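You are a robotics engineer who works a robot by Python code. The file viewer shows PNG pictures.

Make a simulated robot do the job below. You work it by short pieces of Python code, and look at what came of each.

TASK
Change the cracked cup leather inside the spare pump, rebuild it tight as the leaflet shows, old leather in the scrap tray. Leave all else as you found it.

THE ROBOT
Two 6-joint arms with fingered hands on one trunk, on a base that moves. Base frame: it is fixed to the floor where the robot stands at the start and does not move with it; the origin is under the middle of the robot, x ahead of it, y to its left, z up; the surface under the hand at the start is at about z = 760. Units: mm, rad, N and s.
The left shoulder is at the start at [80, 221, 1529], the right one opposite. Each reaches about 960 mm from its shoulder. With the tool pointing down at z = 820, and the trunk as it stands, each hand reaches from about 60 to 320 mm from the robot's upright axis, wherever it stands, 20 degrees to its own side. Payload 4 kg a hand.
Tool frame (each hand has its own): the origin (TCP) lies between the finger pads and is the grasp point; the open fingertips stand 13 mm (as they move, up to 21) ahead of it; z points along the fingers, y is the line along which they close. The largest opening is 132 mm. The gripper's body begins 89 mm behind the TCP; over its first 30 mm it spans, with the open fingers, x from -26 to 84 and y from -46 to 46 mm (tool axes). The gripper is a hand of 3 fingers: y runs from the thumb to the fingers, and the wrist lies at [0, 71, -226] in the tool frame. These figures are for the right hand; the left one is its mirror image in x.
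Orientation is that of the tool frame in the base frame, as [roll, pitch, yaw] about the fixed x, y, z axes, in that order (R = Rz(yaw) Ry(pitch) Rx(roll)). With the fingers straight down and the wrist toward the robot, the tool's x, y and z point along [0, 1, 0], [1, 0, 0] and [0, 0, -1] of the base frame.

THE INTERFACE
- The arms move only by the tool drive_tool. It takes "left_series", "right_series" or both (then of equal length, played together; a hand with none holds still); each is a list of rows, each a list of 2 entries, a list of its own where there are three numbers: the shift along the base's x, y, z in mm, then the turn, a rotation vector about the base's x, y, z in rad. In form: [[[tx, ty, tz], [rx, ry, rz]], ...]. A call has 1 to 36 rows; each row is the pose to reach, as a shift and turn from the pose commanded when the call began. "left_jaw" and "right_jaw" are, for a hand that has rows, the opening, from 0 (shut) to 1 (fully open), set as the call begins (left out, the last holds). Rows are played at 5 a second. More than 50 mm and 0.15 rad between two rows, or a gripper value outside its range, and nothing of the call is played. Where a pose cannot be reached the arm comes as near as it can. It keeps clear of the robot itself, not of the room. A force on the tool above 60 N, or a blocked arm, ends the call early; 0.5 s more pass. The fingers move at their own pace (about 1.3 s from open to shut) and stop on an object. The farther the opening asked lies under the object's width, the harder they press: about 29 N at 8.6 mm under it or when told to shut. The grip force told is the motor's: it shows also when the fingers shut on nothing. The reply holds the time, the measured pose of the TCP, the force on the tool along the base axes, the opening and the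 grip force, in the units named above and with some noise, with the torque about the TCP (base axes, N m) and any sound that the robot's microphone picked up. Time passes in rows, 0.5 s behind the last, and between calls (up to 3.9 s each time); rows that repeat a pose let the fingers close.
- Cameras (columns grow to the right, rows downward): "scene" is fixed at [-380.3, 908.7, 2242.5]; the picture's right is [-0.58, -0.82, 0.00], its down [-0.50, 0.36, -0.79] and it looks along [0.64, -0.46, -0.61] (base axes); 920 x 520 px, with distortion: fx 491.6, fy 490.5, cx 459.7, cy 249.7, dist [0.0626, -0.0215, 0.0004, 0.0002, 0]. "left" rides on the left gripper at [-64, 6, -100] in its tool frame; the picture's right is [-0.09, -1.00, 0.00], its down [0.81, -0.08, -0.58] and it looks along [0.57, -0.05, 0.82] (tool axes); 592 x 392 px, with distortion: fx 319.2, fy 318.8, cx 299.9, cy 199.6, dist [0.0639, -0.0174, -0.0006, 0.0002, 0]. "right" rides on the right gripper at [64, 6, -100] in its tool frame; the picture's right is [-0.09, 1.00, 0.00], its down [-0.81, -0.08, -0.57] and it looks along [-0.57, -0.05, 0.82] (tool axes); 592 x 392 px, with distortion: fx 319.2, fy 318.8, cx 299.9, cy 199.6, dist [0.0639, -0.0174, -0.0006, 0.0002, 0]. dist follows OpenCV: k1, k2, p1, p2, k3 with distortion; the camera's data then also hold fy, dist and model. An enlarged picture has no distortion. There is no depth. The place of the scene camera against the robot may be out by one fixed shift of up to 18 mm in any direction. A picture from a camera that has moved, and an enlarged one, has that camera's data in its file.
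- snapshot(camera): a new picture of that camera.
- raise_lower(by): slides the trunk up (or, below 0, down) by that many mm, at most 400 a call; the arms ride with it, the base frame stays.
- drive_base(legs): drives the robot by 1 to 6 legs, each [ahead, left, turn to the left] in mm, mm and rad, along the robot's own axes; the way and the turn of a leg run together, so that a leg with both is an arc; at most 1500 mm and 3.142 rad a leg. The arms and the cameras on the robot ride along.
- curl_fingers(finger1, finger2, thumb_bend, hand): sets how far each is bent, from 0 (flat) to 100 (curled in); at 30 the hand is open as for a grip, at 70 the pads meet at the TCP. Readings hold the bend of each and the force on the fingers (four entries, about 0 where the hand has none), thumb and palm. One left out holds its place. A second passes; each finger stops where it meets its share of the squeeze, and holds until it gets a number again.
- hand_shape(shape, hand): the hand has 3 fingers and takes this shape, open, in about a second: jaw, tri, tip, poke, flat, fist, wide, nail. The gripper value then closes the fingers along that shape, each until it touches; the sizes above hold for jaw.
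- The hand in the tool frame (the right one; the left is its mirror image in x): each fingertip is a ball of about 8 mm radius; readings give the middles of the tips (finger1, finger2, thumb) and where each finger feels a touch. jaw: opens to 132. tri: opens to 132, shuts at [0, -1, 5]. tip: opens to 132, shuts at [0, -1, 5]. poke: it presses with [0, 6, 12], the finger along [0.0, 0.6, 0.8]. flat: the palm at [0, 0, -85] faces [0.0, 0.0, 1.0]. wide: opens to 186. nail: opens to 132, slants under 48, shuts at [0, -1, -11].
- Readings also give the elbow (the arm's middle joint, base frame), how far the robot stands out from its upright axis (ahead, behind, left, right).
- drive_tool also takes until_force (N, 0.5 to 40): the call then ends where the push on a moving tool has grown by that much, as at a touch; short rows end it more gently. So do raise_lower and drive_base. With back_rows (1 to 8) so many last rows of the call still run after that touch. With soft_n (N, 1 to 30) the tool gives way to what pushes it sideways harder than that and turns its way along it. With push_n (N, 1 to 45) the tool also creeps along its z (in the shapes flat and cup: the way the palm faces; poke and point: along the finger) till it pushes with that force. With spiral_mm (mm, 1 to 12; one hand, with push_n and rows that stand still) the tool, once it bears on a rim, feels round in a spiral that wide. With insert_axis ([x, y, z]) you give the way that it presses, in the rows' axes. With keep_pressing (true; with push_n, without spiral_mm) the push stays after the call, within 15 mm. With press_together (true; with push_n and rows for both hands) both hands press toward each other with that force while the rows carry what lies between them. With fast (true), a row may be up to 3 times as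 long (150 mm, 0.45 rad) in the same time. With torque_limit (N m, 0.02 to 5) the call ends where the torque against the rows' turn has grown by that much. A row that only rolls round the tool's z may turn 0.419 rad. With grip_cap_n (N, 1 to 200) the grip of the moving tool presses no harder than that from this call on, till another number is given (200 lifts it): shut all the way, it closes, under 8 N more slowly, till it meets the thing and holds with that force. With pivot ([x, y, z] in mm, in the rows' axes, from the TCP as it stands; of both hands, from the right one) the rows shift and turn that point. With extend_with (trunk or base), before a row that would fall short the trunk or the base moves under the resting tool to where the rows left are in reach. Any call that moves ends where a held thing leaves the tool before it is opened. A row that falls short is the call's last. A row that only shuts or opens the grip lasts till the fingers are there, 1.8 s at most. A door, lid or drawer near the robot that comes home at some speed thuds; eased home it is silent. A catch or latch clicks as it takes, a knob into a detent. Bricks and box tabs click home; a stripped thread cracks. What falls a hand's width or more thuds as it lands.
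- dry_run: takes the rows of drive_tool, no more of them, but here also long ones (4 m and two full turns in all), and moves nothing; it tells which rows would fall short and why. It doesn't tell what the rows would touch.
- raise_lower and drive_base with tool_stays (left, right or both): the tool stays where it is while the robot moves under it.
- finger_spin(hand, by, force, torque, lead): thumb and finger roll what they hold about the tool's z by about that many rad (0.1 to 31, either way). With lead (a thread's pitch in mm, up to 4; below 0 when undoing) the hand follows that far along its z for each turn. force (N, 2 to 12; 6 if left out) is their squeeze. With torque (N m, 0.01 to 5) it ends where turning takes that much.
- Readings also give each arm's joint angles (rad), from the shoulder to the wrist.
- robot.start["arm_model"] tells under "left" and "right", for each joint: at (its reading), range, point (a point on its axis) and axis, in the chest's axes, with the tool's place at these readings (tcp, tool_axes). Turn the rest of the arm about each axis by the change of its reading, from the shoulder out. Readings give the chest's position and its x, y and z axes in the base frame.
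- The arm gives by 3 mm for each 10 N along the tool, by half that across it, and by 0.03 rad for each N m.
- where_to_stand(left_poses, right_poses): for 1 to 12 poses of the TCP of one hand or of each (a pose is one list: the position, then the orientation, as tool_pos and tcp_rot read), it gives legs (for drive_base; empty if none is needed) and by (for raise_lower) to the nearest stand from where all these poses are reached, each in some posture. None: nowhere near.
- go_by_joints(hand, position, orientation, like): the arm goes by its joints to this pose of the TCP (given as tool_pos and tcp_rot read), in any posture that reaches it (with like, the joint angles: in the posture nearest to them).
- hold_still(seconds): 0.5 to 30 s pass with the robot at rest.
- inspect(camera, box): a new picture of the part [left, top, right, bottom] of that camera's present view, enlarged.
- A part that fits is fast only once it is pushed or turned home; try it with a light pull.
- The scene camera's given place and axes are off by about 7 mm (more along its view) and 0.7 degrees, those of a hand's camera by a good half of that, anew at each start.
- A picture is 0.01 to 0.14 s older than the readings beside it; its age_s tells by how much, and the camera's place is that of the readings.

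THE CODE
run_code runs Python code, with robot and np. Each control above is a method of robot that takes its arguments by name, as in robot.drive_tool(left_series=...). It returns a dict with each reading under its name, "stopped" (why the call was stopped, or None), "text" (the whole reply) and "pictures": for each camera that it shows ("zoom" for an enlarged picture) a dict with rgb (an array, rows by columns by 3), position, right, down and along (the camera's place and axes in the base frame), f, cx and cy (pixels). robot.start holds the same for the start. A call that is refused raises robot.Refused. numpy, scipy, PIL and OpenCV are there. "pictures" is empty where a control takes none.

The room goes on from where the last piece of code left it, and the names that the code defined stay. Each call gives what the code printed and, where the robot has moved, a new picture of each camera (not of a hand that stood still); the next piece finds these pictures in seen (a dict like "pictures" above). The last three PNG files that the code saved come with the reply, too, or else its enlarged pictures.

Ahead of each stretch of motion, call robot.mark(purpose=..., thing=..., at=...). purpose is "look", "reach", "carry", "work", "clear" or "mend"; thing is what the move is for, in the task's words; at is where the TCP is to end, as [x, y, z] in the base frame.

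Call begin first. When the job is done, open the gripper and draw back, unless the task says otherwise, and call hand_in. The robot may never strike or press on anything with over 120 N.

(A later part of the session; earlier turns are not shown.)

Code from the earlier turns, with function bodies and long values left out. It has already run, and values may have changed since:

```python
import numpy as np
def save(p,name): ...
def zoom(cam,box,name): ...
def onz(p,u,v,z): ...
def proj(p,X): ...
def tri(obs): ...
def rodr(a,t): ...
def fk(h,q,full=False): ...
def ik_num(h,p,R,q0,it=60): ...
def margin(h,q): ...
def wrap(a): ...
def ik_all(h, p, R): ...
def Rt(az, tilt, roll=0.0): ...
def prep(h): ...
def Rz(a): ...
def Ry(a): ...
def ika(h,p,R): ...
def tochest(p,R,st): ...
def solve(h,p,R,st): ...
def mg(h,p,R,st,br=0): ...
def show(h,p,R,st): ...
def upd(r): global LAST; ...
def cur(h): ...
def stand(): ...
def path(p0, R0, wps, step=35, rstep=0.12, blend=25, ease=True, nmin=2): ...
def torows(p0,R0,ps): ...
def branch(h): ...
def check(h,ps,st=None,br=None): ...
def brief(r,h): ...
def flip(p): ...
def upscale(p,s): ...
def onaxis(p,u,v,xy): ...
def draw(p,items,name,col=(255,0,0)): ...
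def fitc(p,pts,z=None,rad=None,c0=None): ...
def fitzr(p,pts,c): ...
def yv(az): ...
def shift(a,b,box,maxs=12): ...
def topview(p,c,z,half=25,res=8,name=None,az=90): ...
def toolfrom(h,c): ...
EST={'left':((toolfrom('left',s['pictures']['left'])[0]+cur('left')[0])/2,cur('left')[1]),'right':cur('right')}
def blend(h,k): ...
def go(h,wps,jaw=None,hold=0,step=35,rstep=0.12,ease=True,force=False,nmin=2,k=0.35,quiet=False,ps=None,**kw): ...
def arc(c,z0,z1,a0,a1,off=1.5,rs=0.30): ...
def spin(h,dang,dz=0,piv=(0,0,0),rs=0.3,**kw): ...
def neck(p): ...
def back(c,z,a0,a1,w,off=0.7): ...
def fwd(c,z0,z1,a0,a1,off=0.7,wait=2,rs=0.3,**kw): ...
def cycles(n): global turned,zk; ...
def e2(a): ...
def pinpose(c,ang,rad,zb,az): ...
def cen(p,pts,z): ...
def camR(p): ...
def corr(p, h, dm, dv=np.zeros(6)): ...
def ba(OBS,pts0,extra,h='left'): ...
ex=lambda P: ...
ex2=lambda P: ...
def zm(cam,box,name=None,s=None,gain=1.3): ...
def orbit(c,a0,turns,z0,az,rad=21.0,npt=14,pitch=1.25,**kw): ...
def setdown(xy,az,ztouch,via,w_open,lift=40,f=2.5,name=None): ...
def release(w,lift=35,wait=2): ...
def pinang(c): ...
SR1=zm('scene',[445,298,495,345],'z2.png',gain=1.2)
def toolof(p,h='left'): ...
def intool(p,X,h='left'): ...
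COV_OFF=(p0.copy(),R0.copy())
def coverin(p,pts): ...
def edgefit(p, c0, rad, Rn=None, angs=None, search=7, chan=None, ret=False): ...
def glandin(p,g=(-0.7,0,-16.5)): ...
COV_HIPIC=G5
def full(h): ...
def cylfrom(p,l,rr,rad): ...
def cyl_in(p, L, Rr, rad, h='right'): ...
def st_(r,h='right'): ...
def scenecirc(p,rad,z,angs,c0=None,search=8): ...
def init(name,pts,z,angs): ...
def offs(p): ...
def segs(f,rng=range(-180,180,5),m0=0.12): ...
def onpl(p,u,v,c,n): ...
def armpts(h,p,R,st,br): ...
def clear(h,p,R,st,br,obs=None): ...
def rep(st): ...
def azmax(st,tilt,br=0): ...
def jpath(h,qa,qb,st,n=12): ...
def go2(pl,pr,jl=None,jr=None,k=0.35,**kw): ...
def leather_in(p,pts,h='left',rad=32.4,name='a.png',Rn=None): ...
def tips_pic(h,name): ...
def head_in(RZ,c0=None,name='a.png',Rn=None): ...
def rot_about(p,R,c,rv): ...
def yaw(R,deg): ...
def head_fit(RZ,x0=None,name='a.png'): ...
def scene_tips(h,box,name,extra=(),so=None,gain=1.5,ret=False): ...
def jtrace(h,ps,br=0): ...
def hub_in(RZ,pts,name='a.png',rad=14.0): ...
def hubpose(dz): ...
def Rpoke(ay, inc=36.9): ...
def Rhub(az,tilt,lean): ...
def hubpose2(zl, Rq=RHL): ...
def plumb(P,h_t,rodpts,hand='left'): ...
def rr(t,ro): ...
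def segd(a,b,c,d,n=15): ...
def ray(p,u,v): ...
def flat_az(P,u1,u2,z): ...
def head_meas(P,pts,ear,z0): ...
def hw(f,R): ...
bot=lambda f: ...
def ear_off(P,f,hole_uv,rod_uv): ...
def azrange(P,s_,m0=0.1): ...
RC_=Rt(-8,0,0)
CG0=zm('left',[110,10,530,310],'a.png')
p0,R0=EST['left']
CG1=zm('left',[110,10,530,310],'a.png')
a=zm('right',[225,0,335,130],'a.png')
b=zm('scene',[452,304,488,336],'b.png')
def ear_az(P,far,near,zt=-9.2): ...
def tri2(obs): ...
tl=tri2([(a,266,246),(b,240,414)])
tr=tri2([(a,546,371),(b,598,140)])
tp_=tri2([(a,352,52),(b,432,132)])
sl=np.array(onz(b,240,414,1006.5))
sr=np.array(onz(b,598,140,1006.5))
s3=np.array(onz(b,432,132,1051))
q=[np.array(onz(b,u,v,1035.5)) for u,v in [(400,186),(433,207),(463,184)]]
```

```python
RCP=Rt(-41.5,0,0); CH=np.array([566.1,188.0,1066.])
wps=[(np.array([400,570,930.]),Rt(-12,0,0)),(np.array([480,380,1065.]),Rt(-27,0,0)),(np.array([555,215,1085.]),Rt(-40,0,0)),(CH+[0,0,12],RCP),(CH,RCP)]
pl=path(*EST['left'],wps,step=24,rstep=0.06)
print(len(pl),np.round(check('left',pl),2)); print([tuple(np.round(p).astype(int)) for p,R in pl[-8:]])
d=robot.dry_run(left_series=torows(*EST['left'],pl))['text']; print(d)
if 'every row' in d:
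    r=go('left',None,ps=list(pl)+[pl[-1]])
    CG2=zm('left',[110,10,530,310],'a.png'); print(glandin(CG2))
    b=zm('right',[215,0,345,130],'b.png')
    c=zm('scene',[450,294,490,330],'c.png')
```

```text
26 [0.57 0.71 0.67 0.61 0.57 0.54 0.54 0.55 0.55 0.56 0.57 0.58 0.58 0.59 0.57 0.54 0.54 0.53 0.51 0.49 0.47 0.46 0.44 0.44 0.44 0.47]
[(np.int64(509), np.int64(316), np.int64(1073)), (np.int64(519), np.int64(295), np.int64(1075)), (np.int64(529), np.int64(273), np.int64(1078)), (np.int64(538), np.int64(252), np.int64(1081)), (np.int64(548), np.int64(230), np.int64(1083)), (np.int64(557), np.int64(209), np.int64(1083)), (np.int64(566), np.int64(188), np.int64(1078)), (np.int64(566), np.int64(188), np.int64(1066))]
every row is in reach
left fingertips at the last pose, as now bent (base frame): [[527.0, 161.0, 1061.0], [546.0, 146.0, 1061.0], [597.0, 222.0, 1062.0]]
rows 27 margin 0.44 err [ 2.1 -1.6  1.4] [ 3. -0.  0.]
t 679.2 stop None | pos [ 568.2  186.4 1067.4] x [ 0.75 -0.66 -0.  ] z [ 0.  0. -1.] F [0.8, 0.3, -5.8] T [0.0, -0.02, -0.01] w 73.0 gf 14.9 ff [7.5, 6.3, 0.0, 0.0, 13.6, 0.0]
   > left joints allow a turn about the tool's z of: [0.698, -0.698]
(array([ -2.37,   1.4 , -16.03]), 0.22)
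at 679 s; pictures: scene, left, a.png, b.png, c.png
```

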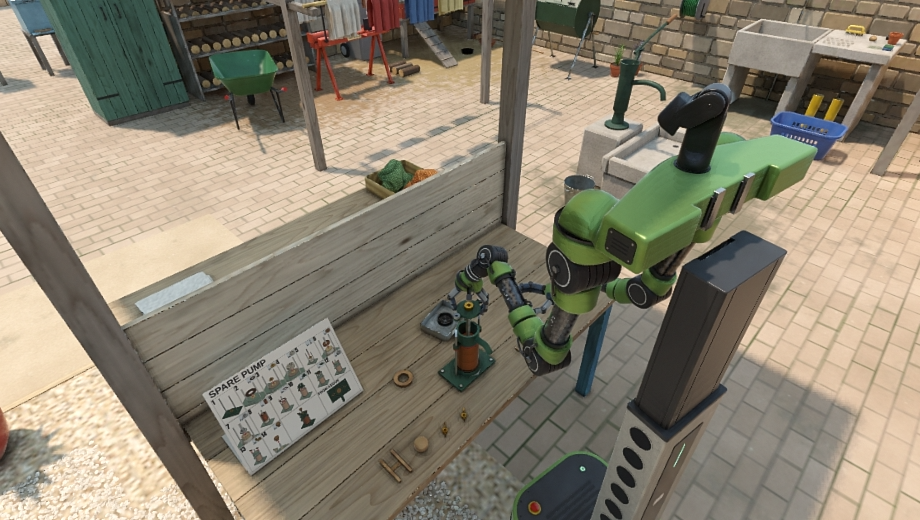

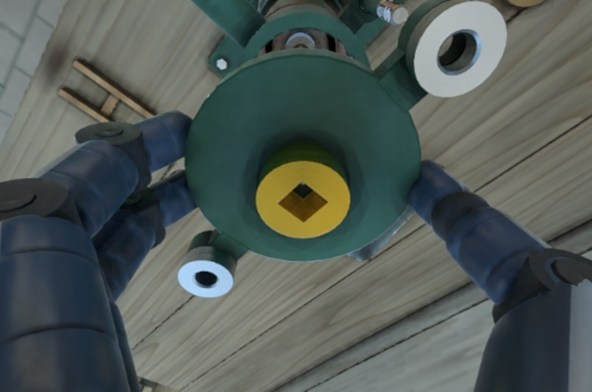

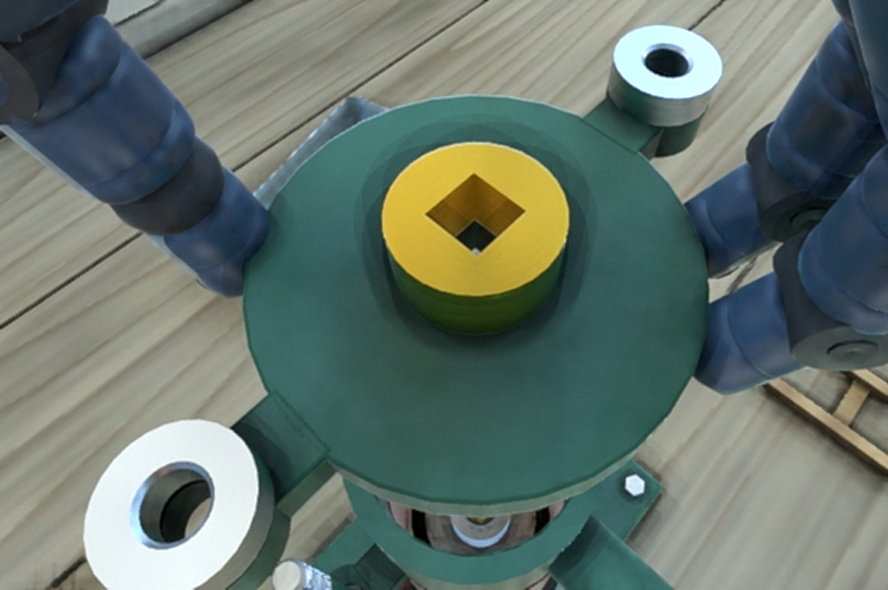

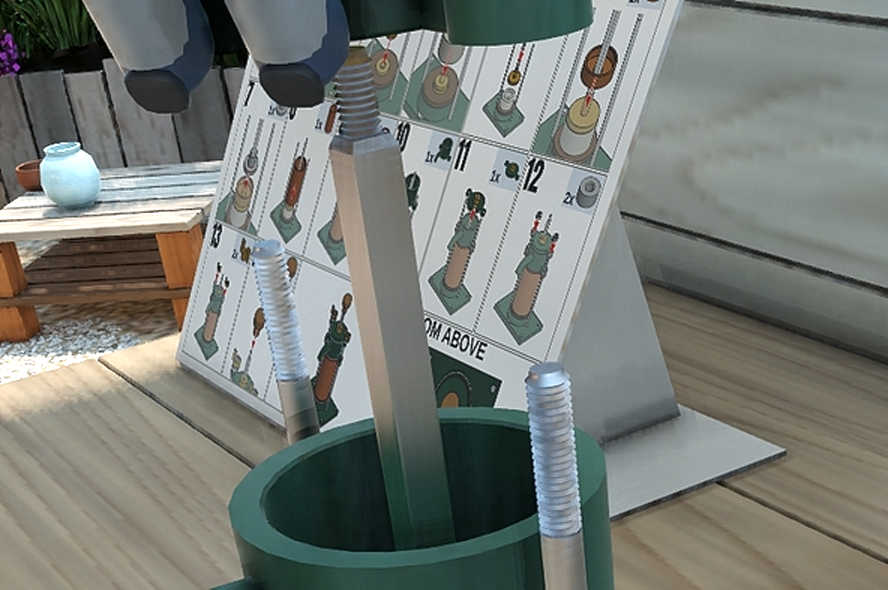

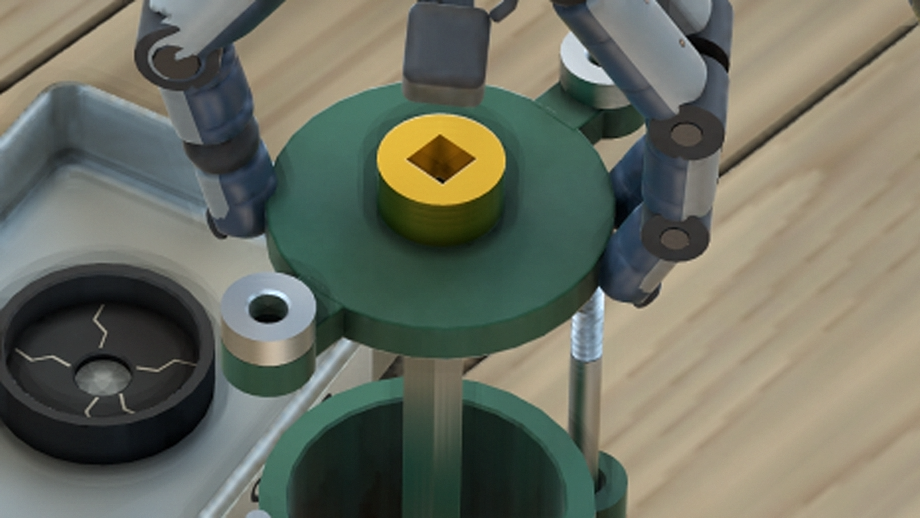

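```python
tp,tR=toolof(CG2,'left'); print(tp,EST['left'][0],cur('left')[0])
zt=np.mean([tp[2],cur('left')[0][2],EST['left'][0][2]])
g=fitc(c,[(377,160),(395,191),(441,205),(487,192),(506,160),(487,127),(441,113),(395,127)],z=zt+16.0); print('scene gland',g[0],'tip',s3,'move',s3[:2]-g[0][:2])
wn=np.array(onz(c,268,305,zt+8.2)); print('scene near washer',wn,'TL',sl,'move',(sl-wn)[:2])
TLc=np.array(onz(CG2,288,576,1006.5)); Nw=np.array(onz(CG2,173,505,tp[2]+8.2)); print('left cam: TL',TLc,'washer',Nw,'move',(TLc-Nw)[:2])
tp0,tR0=toolof(COV_HIPIC,'left'); TL0=np.array(onz(COV_HIPIC,433,676,1006.5)); N0_=np.array(onz(COV_HIPIC,283,594,tp0[2]+9.2)); print('ref',TL0,N0_,(TL0-N0_)[:2])
z=zm('left',[270,170,335,225],'a.png')
```

```text
[ 566.13  187.28 1067.32] [ 566.84  187.44 1066.49] [ 568.2  186.4 1067.4]
scene gland [572.41 194.83  15.19] tip [ 573.24  195.76 1051.  ] move [0.83 0.93]
scene near washer [ 563.28  250.83 1075.27] TL [ 563.4   254.32 1006.5 ] move [0.12 3.5 ]
left cam: TL [ 553.48  247.35 1006.5 ] washer [ 553.39  244.82 1075.52] move [0.09 2.53]
ref [ 553.81  248.22 1006.5 ] [ 554.05  247.56 1088.24] [-0.24  0.66]
at 679 s; pictures: a.png
```

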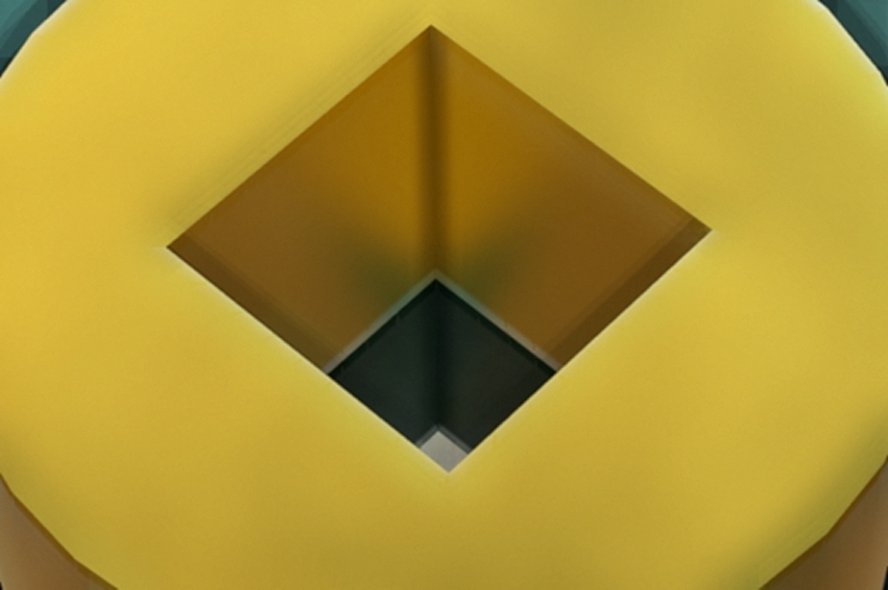

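```python
p0,R0=EST['left']
q=p0[:2]+[0.0,1.1]
ps=[(np.r_[q,z],RCP) for z in (1064.5,1061,1057,1053,1049,1046,1043,1040,1036)]+[(np.r_[q+[0.2,0.5],1030],RCP),(np.r_[q+[0.3,0.9],1024],RCP),(np.r_[q+[0.3,1.0],1020],RCP)]
r=go('left',None,ps=ps,until_force=3)
CG3=zm('left',[110,10,530,310],'a.png')
b=zm('right',[215,0,345,130],'b.png')
c=zm('scene',[450,304,490,340],'c.png')
```

```text
rows 12 margin 0.48 err [ 0.07 -1.14 -1.  ] [ 3. -0.  0.]
t 682.8 stop None | pos [ 567.2  188.4 1019. ] x [ 0.75 -0.66 -0.  ] z [ 0.  0. -1.] F [0.7, -0.5, -5.1] T [-0.03, -0.03, 0.04] w 73.0 gf 14.9 ff [7.6, 6.5, 0.1, 0.1, 13.5, 0.0]
   > left joints allow a turn about the tool's z of: [0.698, -0.873]
at 683 s; pictures: scene, left, a.png, b.png, c.png
```

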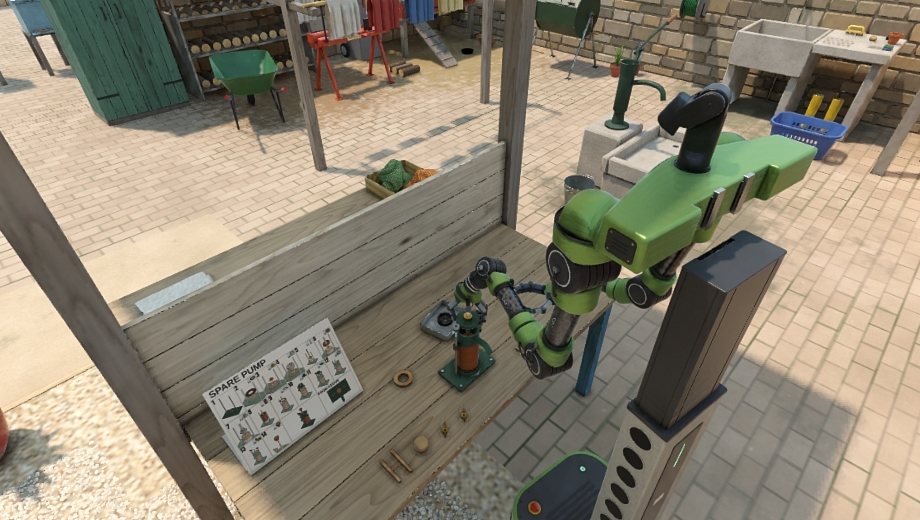

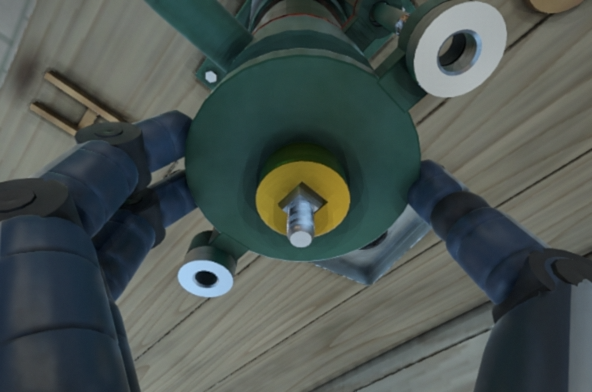

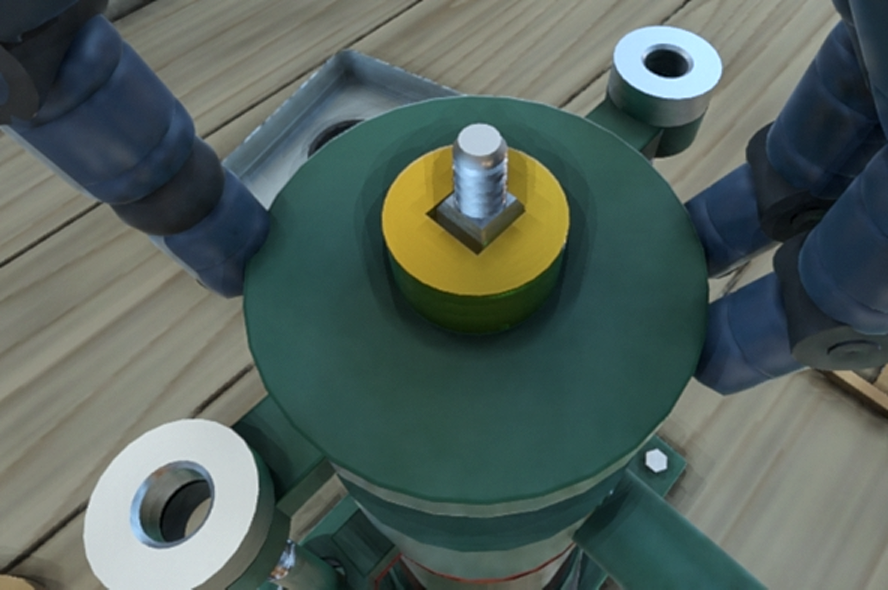

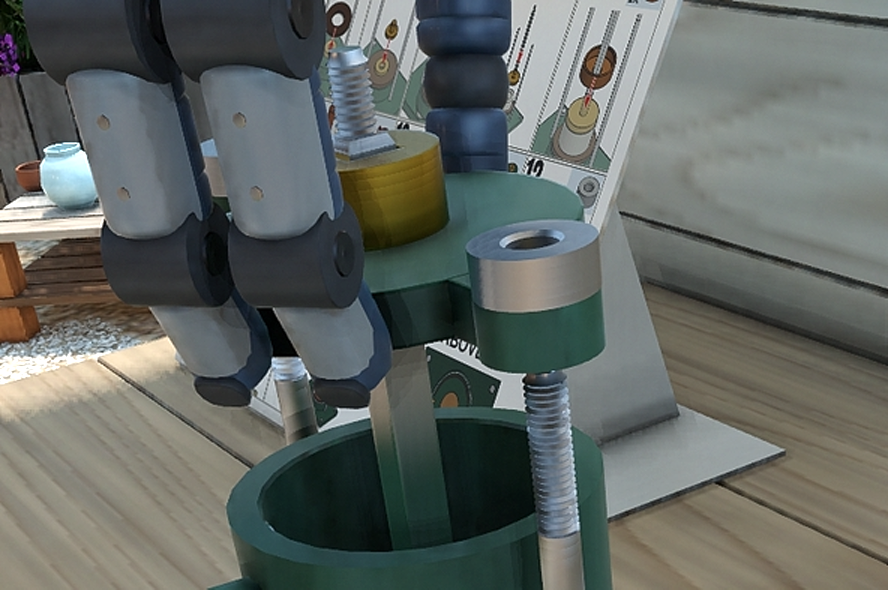

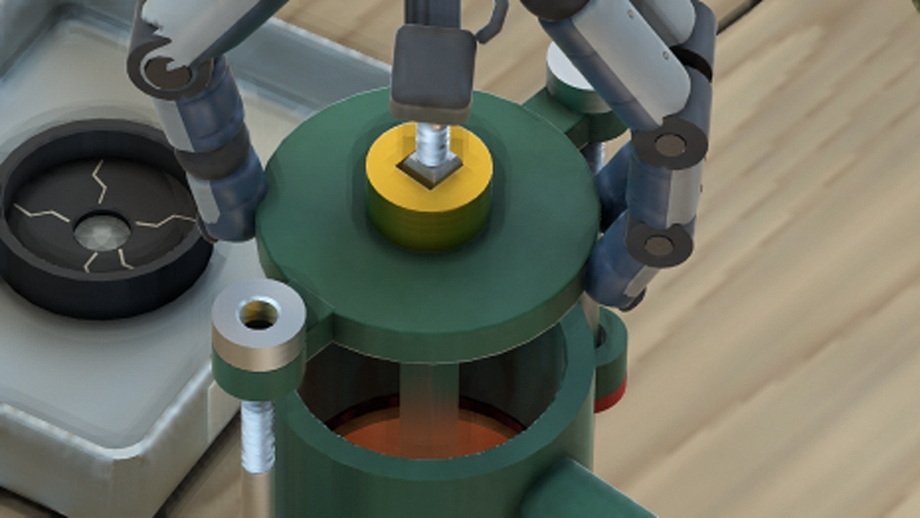

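```python
p0,R0=EST['left']; print(p0)
q=p0[:2]+[0.1,0.1]
ps=[(np.r_[q,z],RCP) for z in (1017.5,1015,1012.5,1010,1007,1004,1002,1000,998,995,992)]
r=go('left',None,ps=ps,until_force=3)
CG4=zm('left',[110,0,560,310],'a.png')
b=zm('right',[225,20,355,150],'b.png')
c=zm('scene',[450,308,490,344],'c.png')
```

```text
[ 567.16  189.14 1019.65]
rows 11 margin 0.59 err [-0.46 -0.24 -1.1 ] [ 5.  1. -2.]
t 685.5 stop None | pos [566.8 189.  990.9] x [ 0.75 -0.66 -0.  ] z [-0.    0.01 -1.  ] F [0.7, -0.5, -5.3] T [0.03, -0.01, -0.08] w 73.0 gf 15.2 ff [7.4, 6.2, 0.1, 0.0, 13.8, 0.0]
   > left joints allow a turn about the tool's z of: [0.698, -1.047]
at 686 s; pictures: scene, left, a.png, b.png, c.png
```

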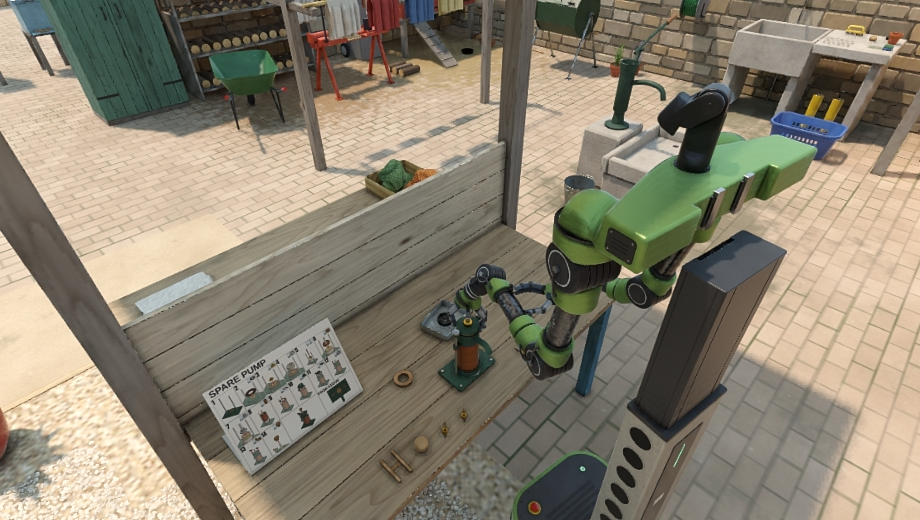

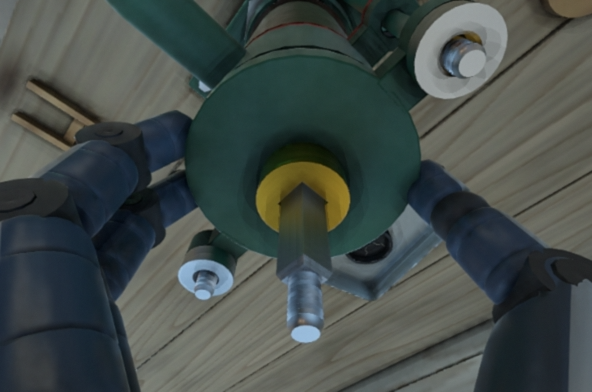

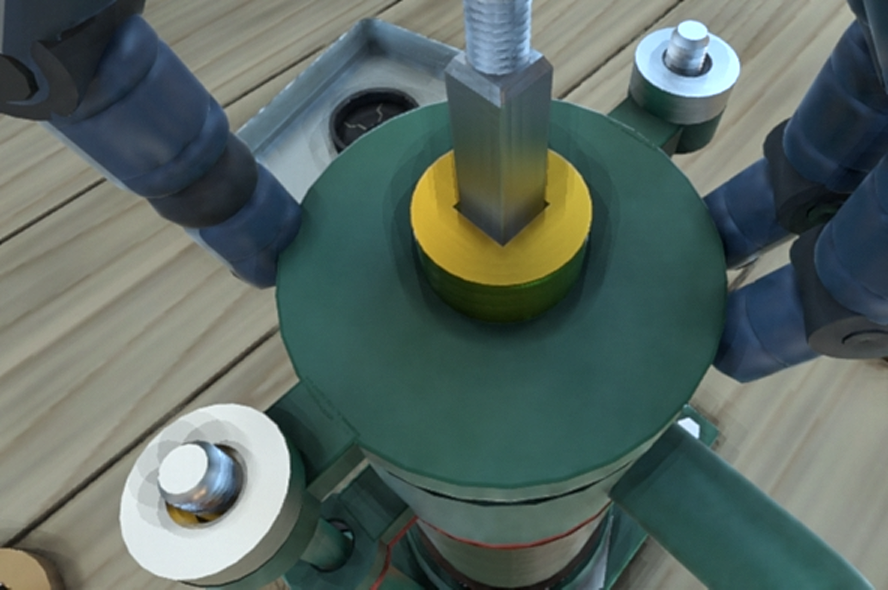

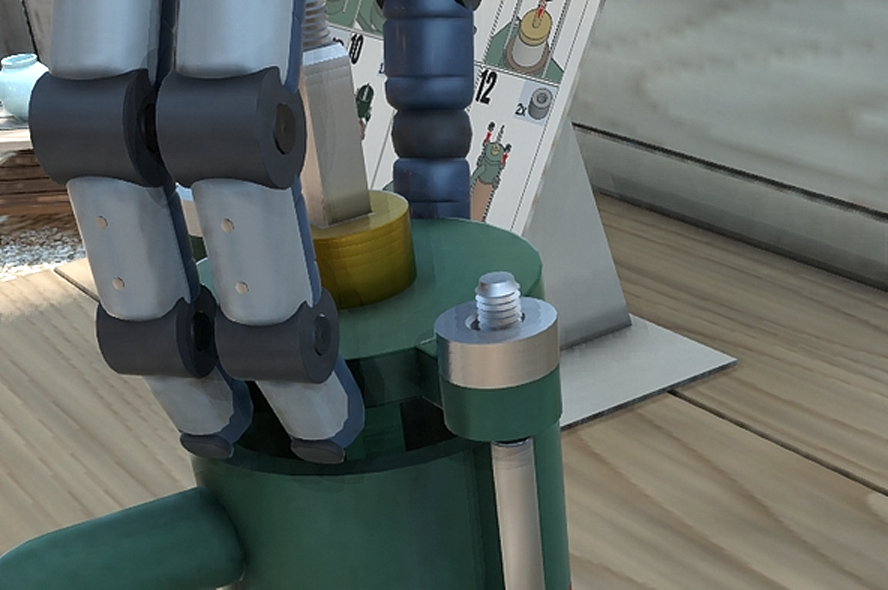

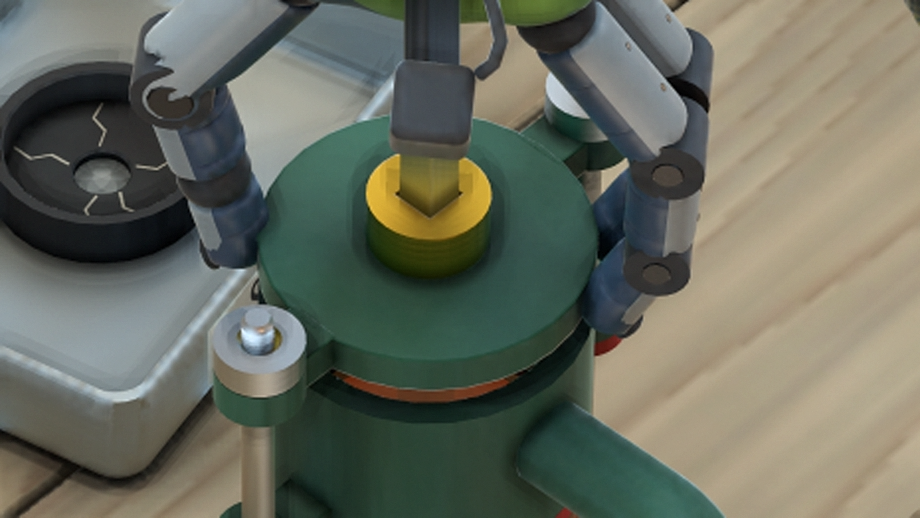

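```python
p0,R0=EST['left']; print(p0)
ps=[(np.r_[p0[:2],z],RCP) for z in (988,984.5,981.5,979.5,978,976.5,975,973.5)]
r=go('left',None,ps=ps,until_force=6)
CG5=zm('left',[110,0,560,310],'a.png'); print(glandin(CG5))
b=zm('right',[225,30,355,160],'b.png')
c=zm('scene',[450,312,490,348],'c.png')
```

```text
[567.1  189.16 991.62]
rows 8 margin 0.66 err [ 1.8  -1.16  8.3 ] [-10.  -4.  -4.]
t 687.2 stop stopped in row 6 (left hand): the force on the tool changed by as much as was asked; the commanded pose now lies on the row's line, as far along as the tool got | pos [568.9 188.  981.8] x [ 0.75 -0.67  0.01] z [ 0.   -0.01 -1.  ] F [2.5, -1.3, -1.4] T [-0.04, -0.02, 0.06] w 65.9 gf 14.6 ff [7.5, 6.6, 0.0, 0.0, 14.9, 0.1]
   > left joints allow a turn about the tool's z of: [0.698, -1.047]
   > stopped in row 6 (left hand): the force on the tool changed by as much as was asked; the commanded pose now lies on the row's line, as far along as the tool got
(array([  4.37,  -0.21, -11.18]), 1.66)
at 687 s; pictures: scene, left, a.png, b.png, c.png
```

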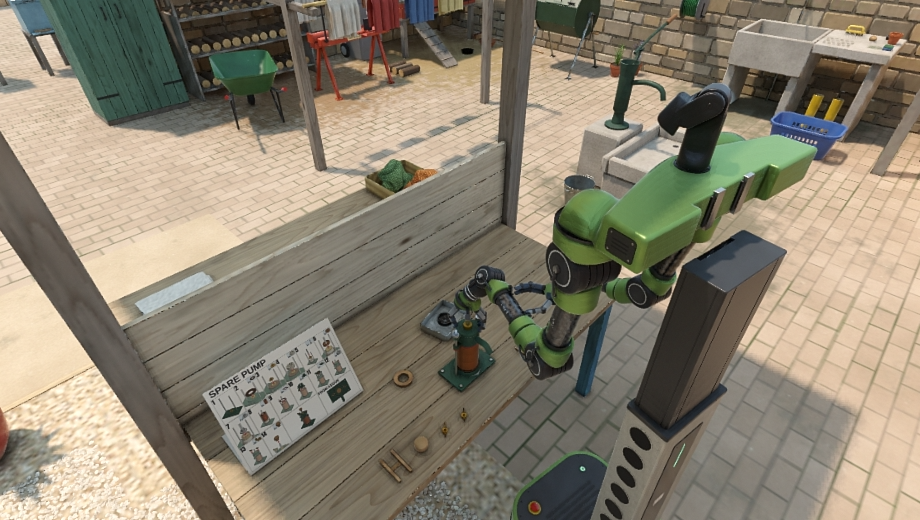

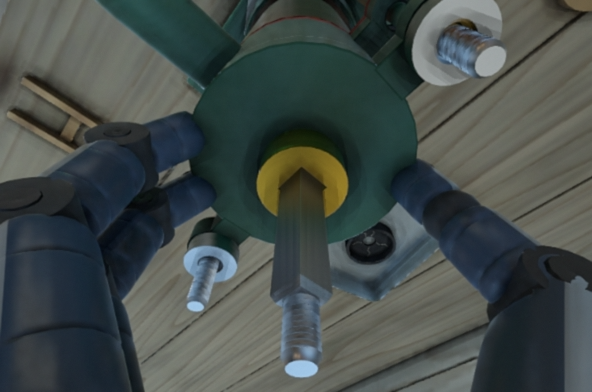

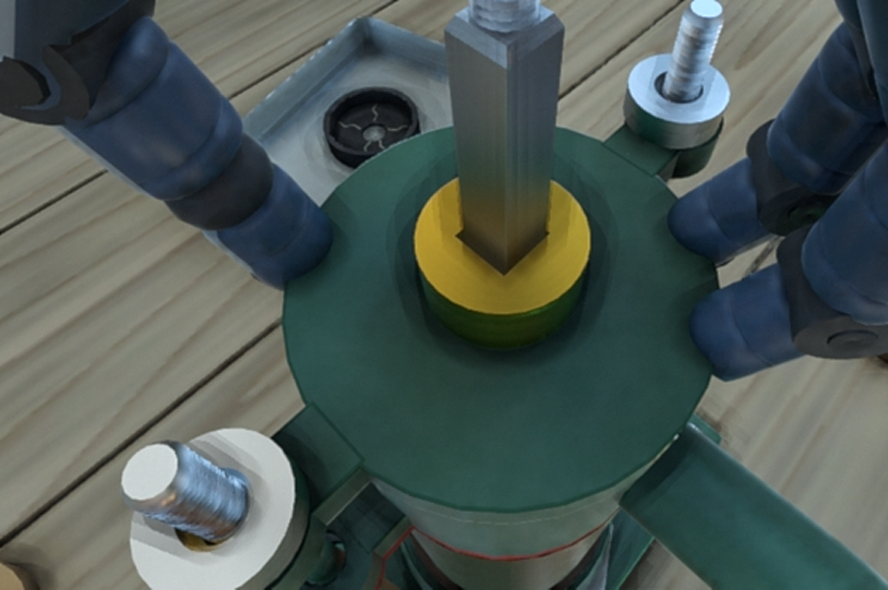

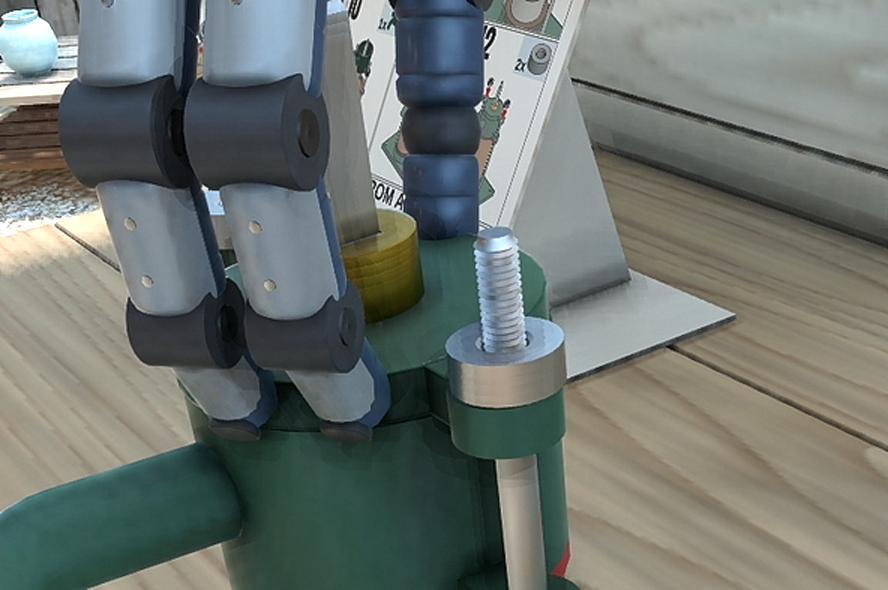

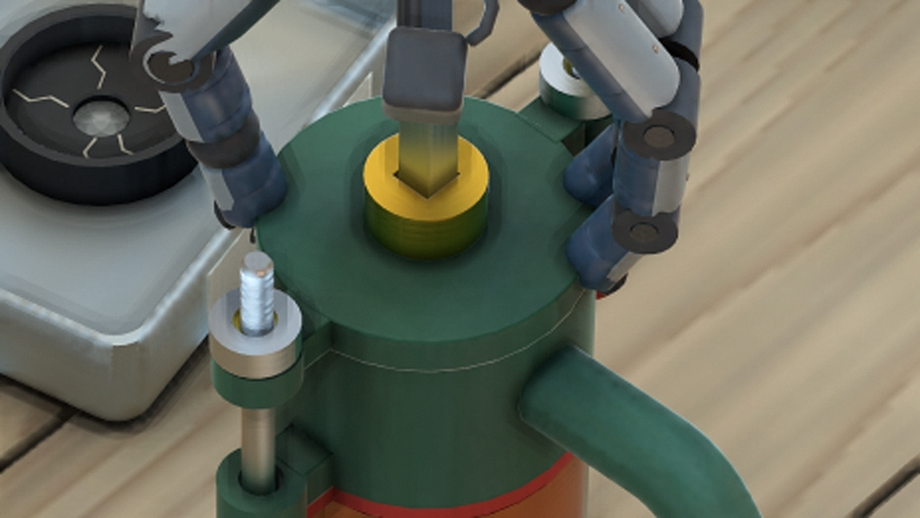

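```python
p0,R0=EST['left']
RNUT=Rt(-25,0,0)
up=[(p0+[-0.8,0.5,0],RCP)]*3+list(path(p0,RCP,[(p0+[-1,1,92],RCP)],step=26))
robot.mark(purpose='clear', thing='cover', at=list(p0+[0,0,92]))
r=go('left',None,ps=up,jaw=92/132)
CS=zm('scene',[450,312,490,348],'c.png')
CR=zm('right',[225,0,355,160],'b.png')
a=zm('left',[150,0,460,200],'a.png')
for n in ('N1','N2','N3','N4','N5','N6','N7','NG','NL','M1','M2','NR','W1'):
    P=globals()[n]
    try:
        tp,tR=toolof(P,'left'); print(n,np.round(tp,1),np.round(np.degrees(np.arctan2(tR[1,0],tR[0,0]))),P['rgb'].shape,P['f'])
    except Exception as e: print(n,e)
```

```text
rows 8 margin 0.46 err [-2.1 -0.4  2.4] [7. 4. 3.]
t 690.1 stop None | pos [ 565.8  188.6 1076.2] x [ 0.75 -0.66 -0.01] z [-0.    0.01 -1.  ] F [0.1, -0.2, 0.0] T [-0.02, 0.02, 0.0] w 91.8 gf 0.0 ff [0.0, 0.1, 0.1, 0.0, 0.0, 0.0]
   > left joints allow a turn about the tool's z of: [0.698, -0.698]
N1 [ 535.1  213.9 1050.7] 129.0 (590, 888, 3) 1123.1999999999998
N2 [ 535.1  213.9 1050.7] 129.0 (590, 888, 3) 1347.75
N3 [ 504.8  219.9 1005.8] -40.0 (590, 888, 3) 1112.5500000000002
N4 [ 503.   219.4 1007.4] -40.0 (590, 888, 3) 1112.5500000000002
N5 [ 503.8  220.2 1008.9] -40.0 (590, 888, 3) 1112.5500000000002
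N6 [ 503.6  220.8 1010.7] -40.0 (590, 888, 3) 1112.5500000000002
N7 [ 552.6  246.1 1036.1] -63.0 (590, 888, 3) 1263.15
NG [ 555.6  248.  1002.9] -66.0 (590, 888, 3) 1256.4
NL [395.3 405.4 809.6] -25.0 (590, 888, 3) 1272.0
M1 [ 512.3   85.8 1034.6] -60.0 (590, 888, 3) 1114.65
M2 [ 575.8  133.2 1035.2] -66.0 (590, 888, 3) 1263.15
NR [404.  322.3 809.2] -25.0 (590, 888, 3) 1272.0
W1 [ 550.6  247.1 1036.4] -66.0 (590, 888, 3) 1268.6999999999998
at 690 s; pictures: scene, left, c.png, b.png, a.png
```

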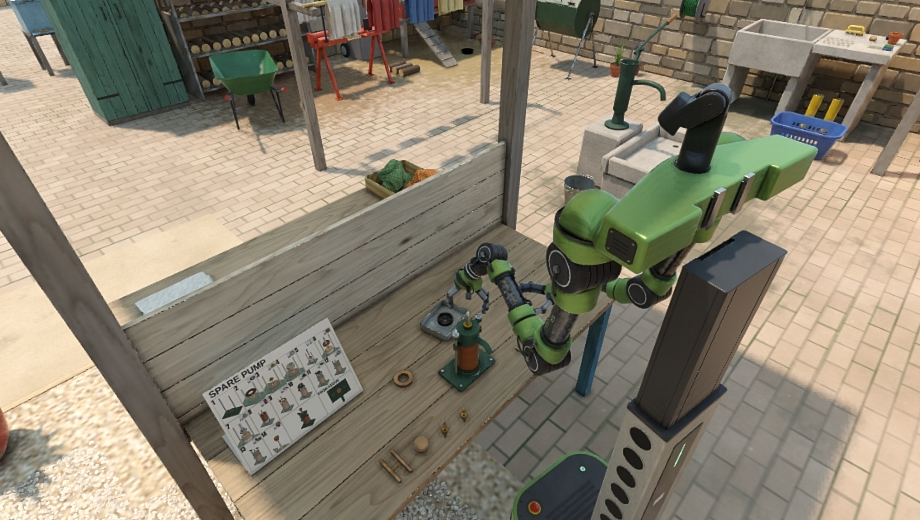

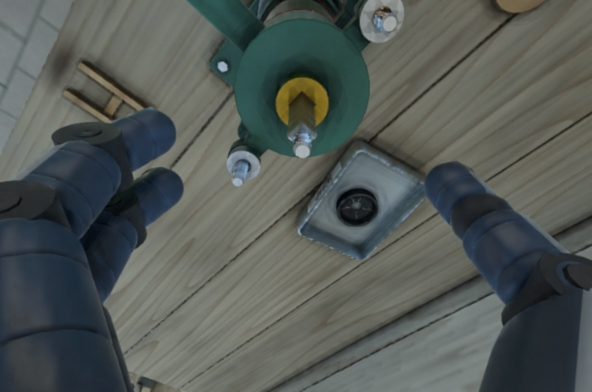

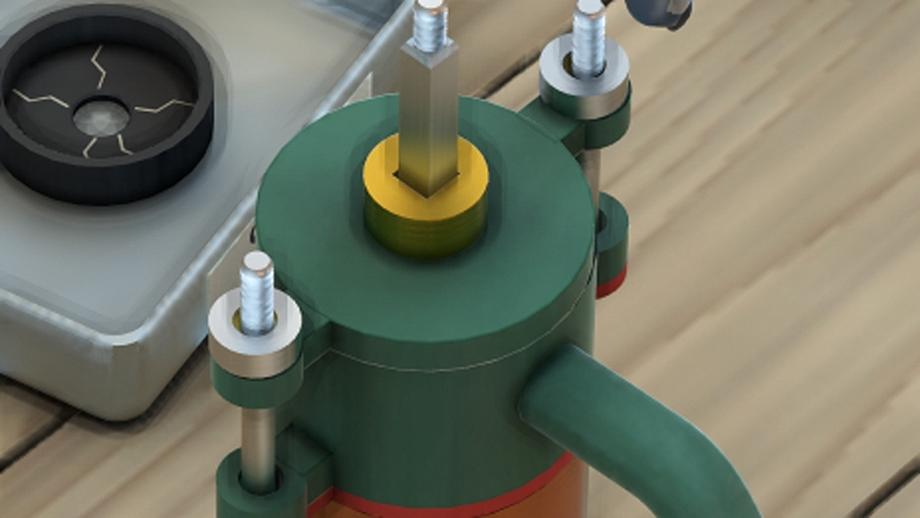

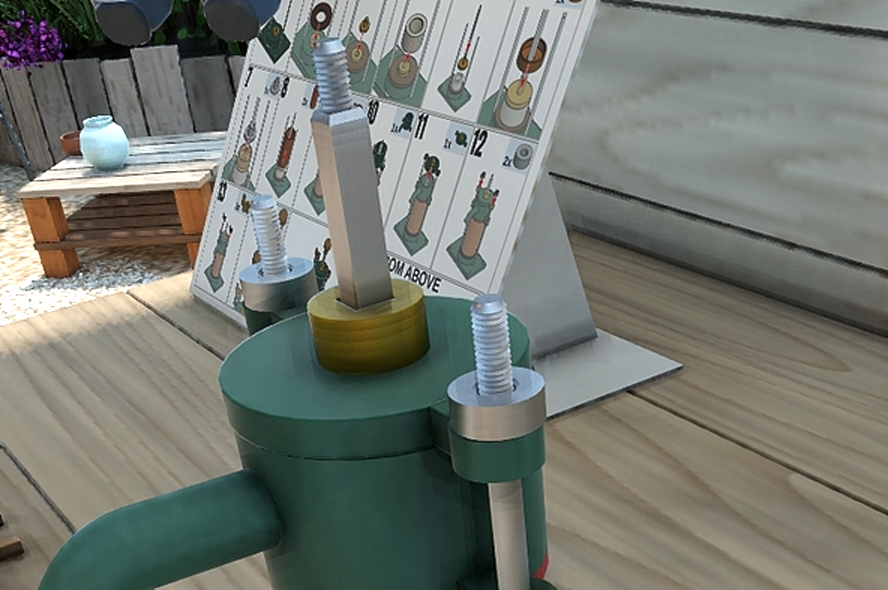

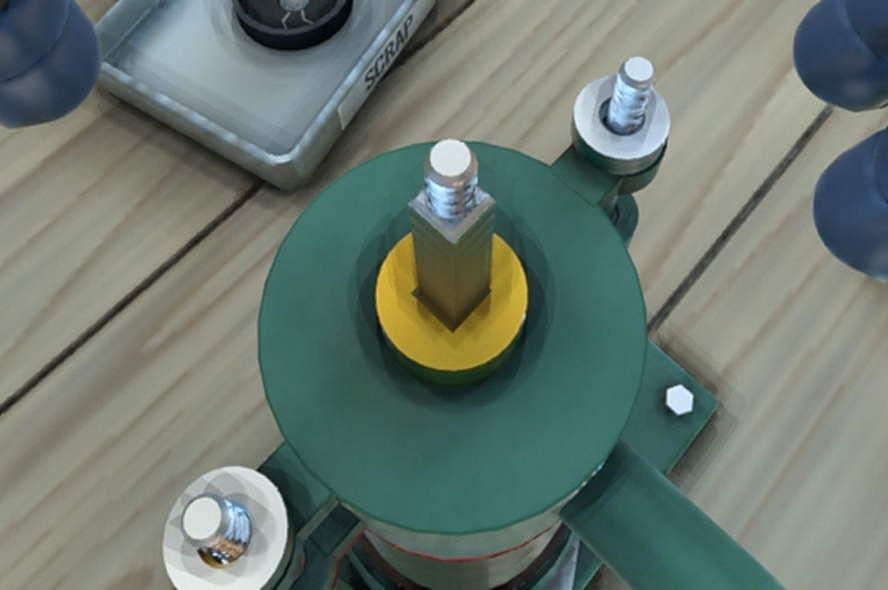

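```python
z1=zm('right',[280,70,335,135],'a.png')
z2=zm('scene',[452,324,466,344],'b.png')
save(SR1,'c.png')
w1=tri2([(CR,497,388),(CS,585,62)]); w2=tri2([(CR,277,270),(CS,255,318)]); t1=tri2([(CR,487,299),(CS,590,5)]); t2=tri2([(CR,262,199),(CS,257,260)]); gq=tri2([(CR,366,298),(CS,426,176)])
print(w1,t1,w2,t2,gq)
```

```text
[583.87 140.29 985.21] [ 583.03  140.23 1005.84] [561.74 254.88 986.09] [ 561.23  254.61 1006.24] [571.47 198.08 991.69]
at 690 s; pictures: a.png, b.png, c.png
```

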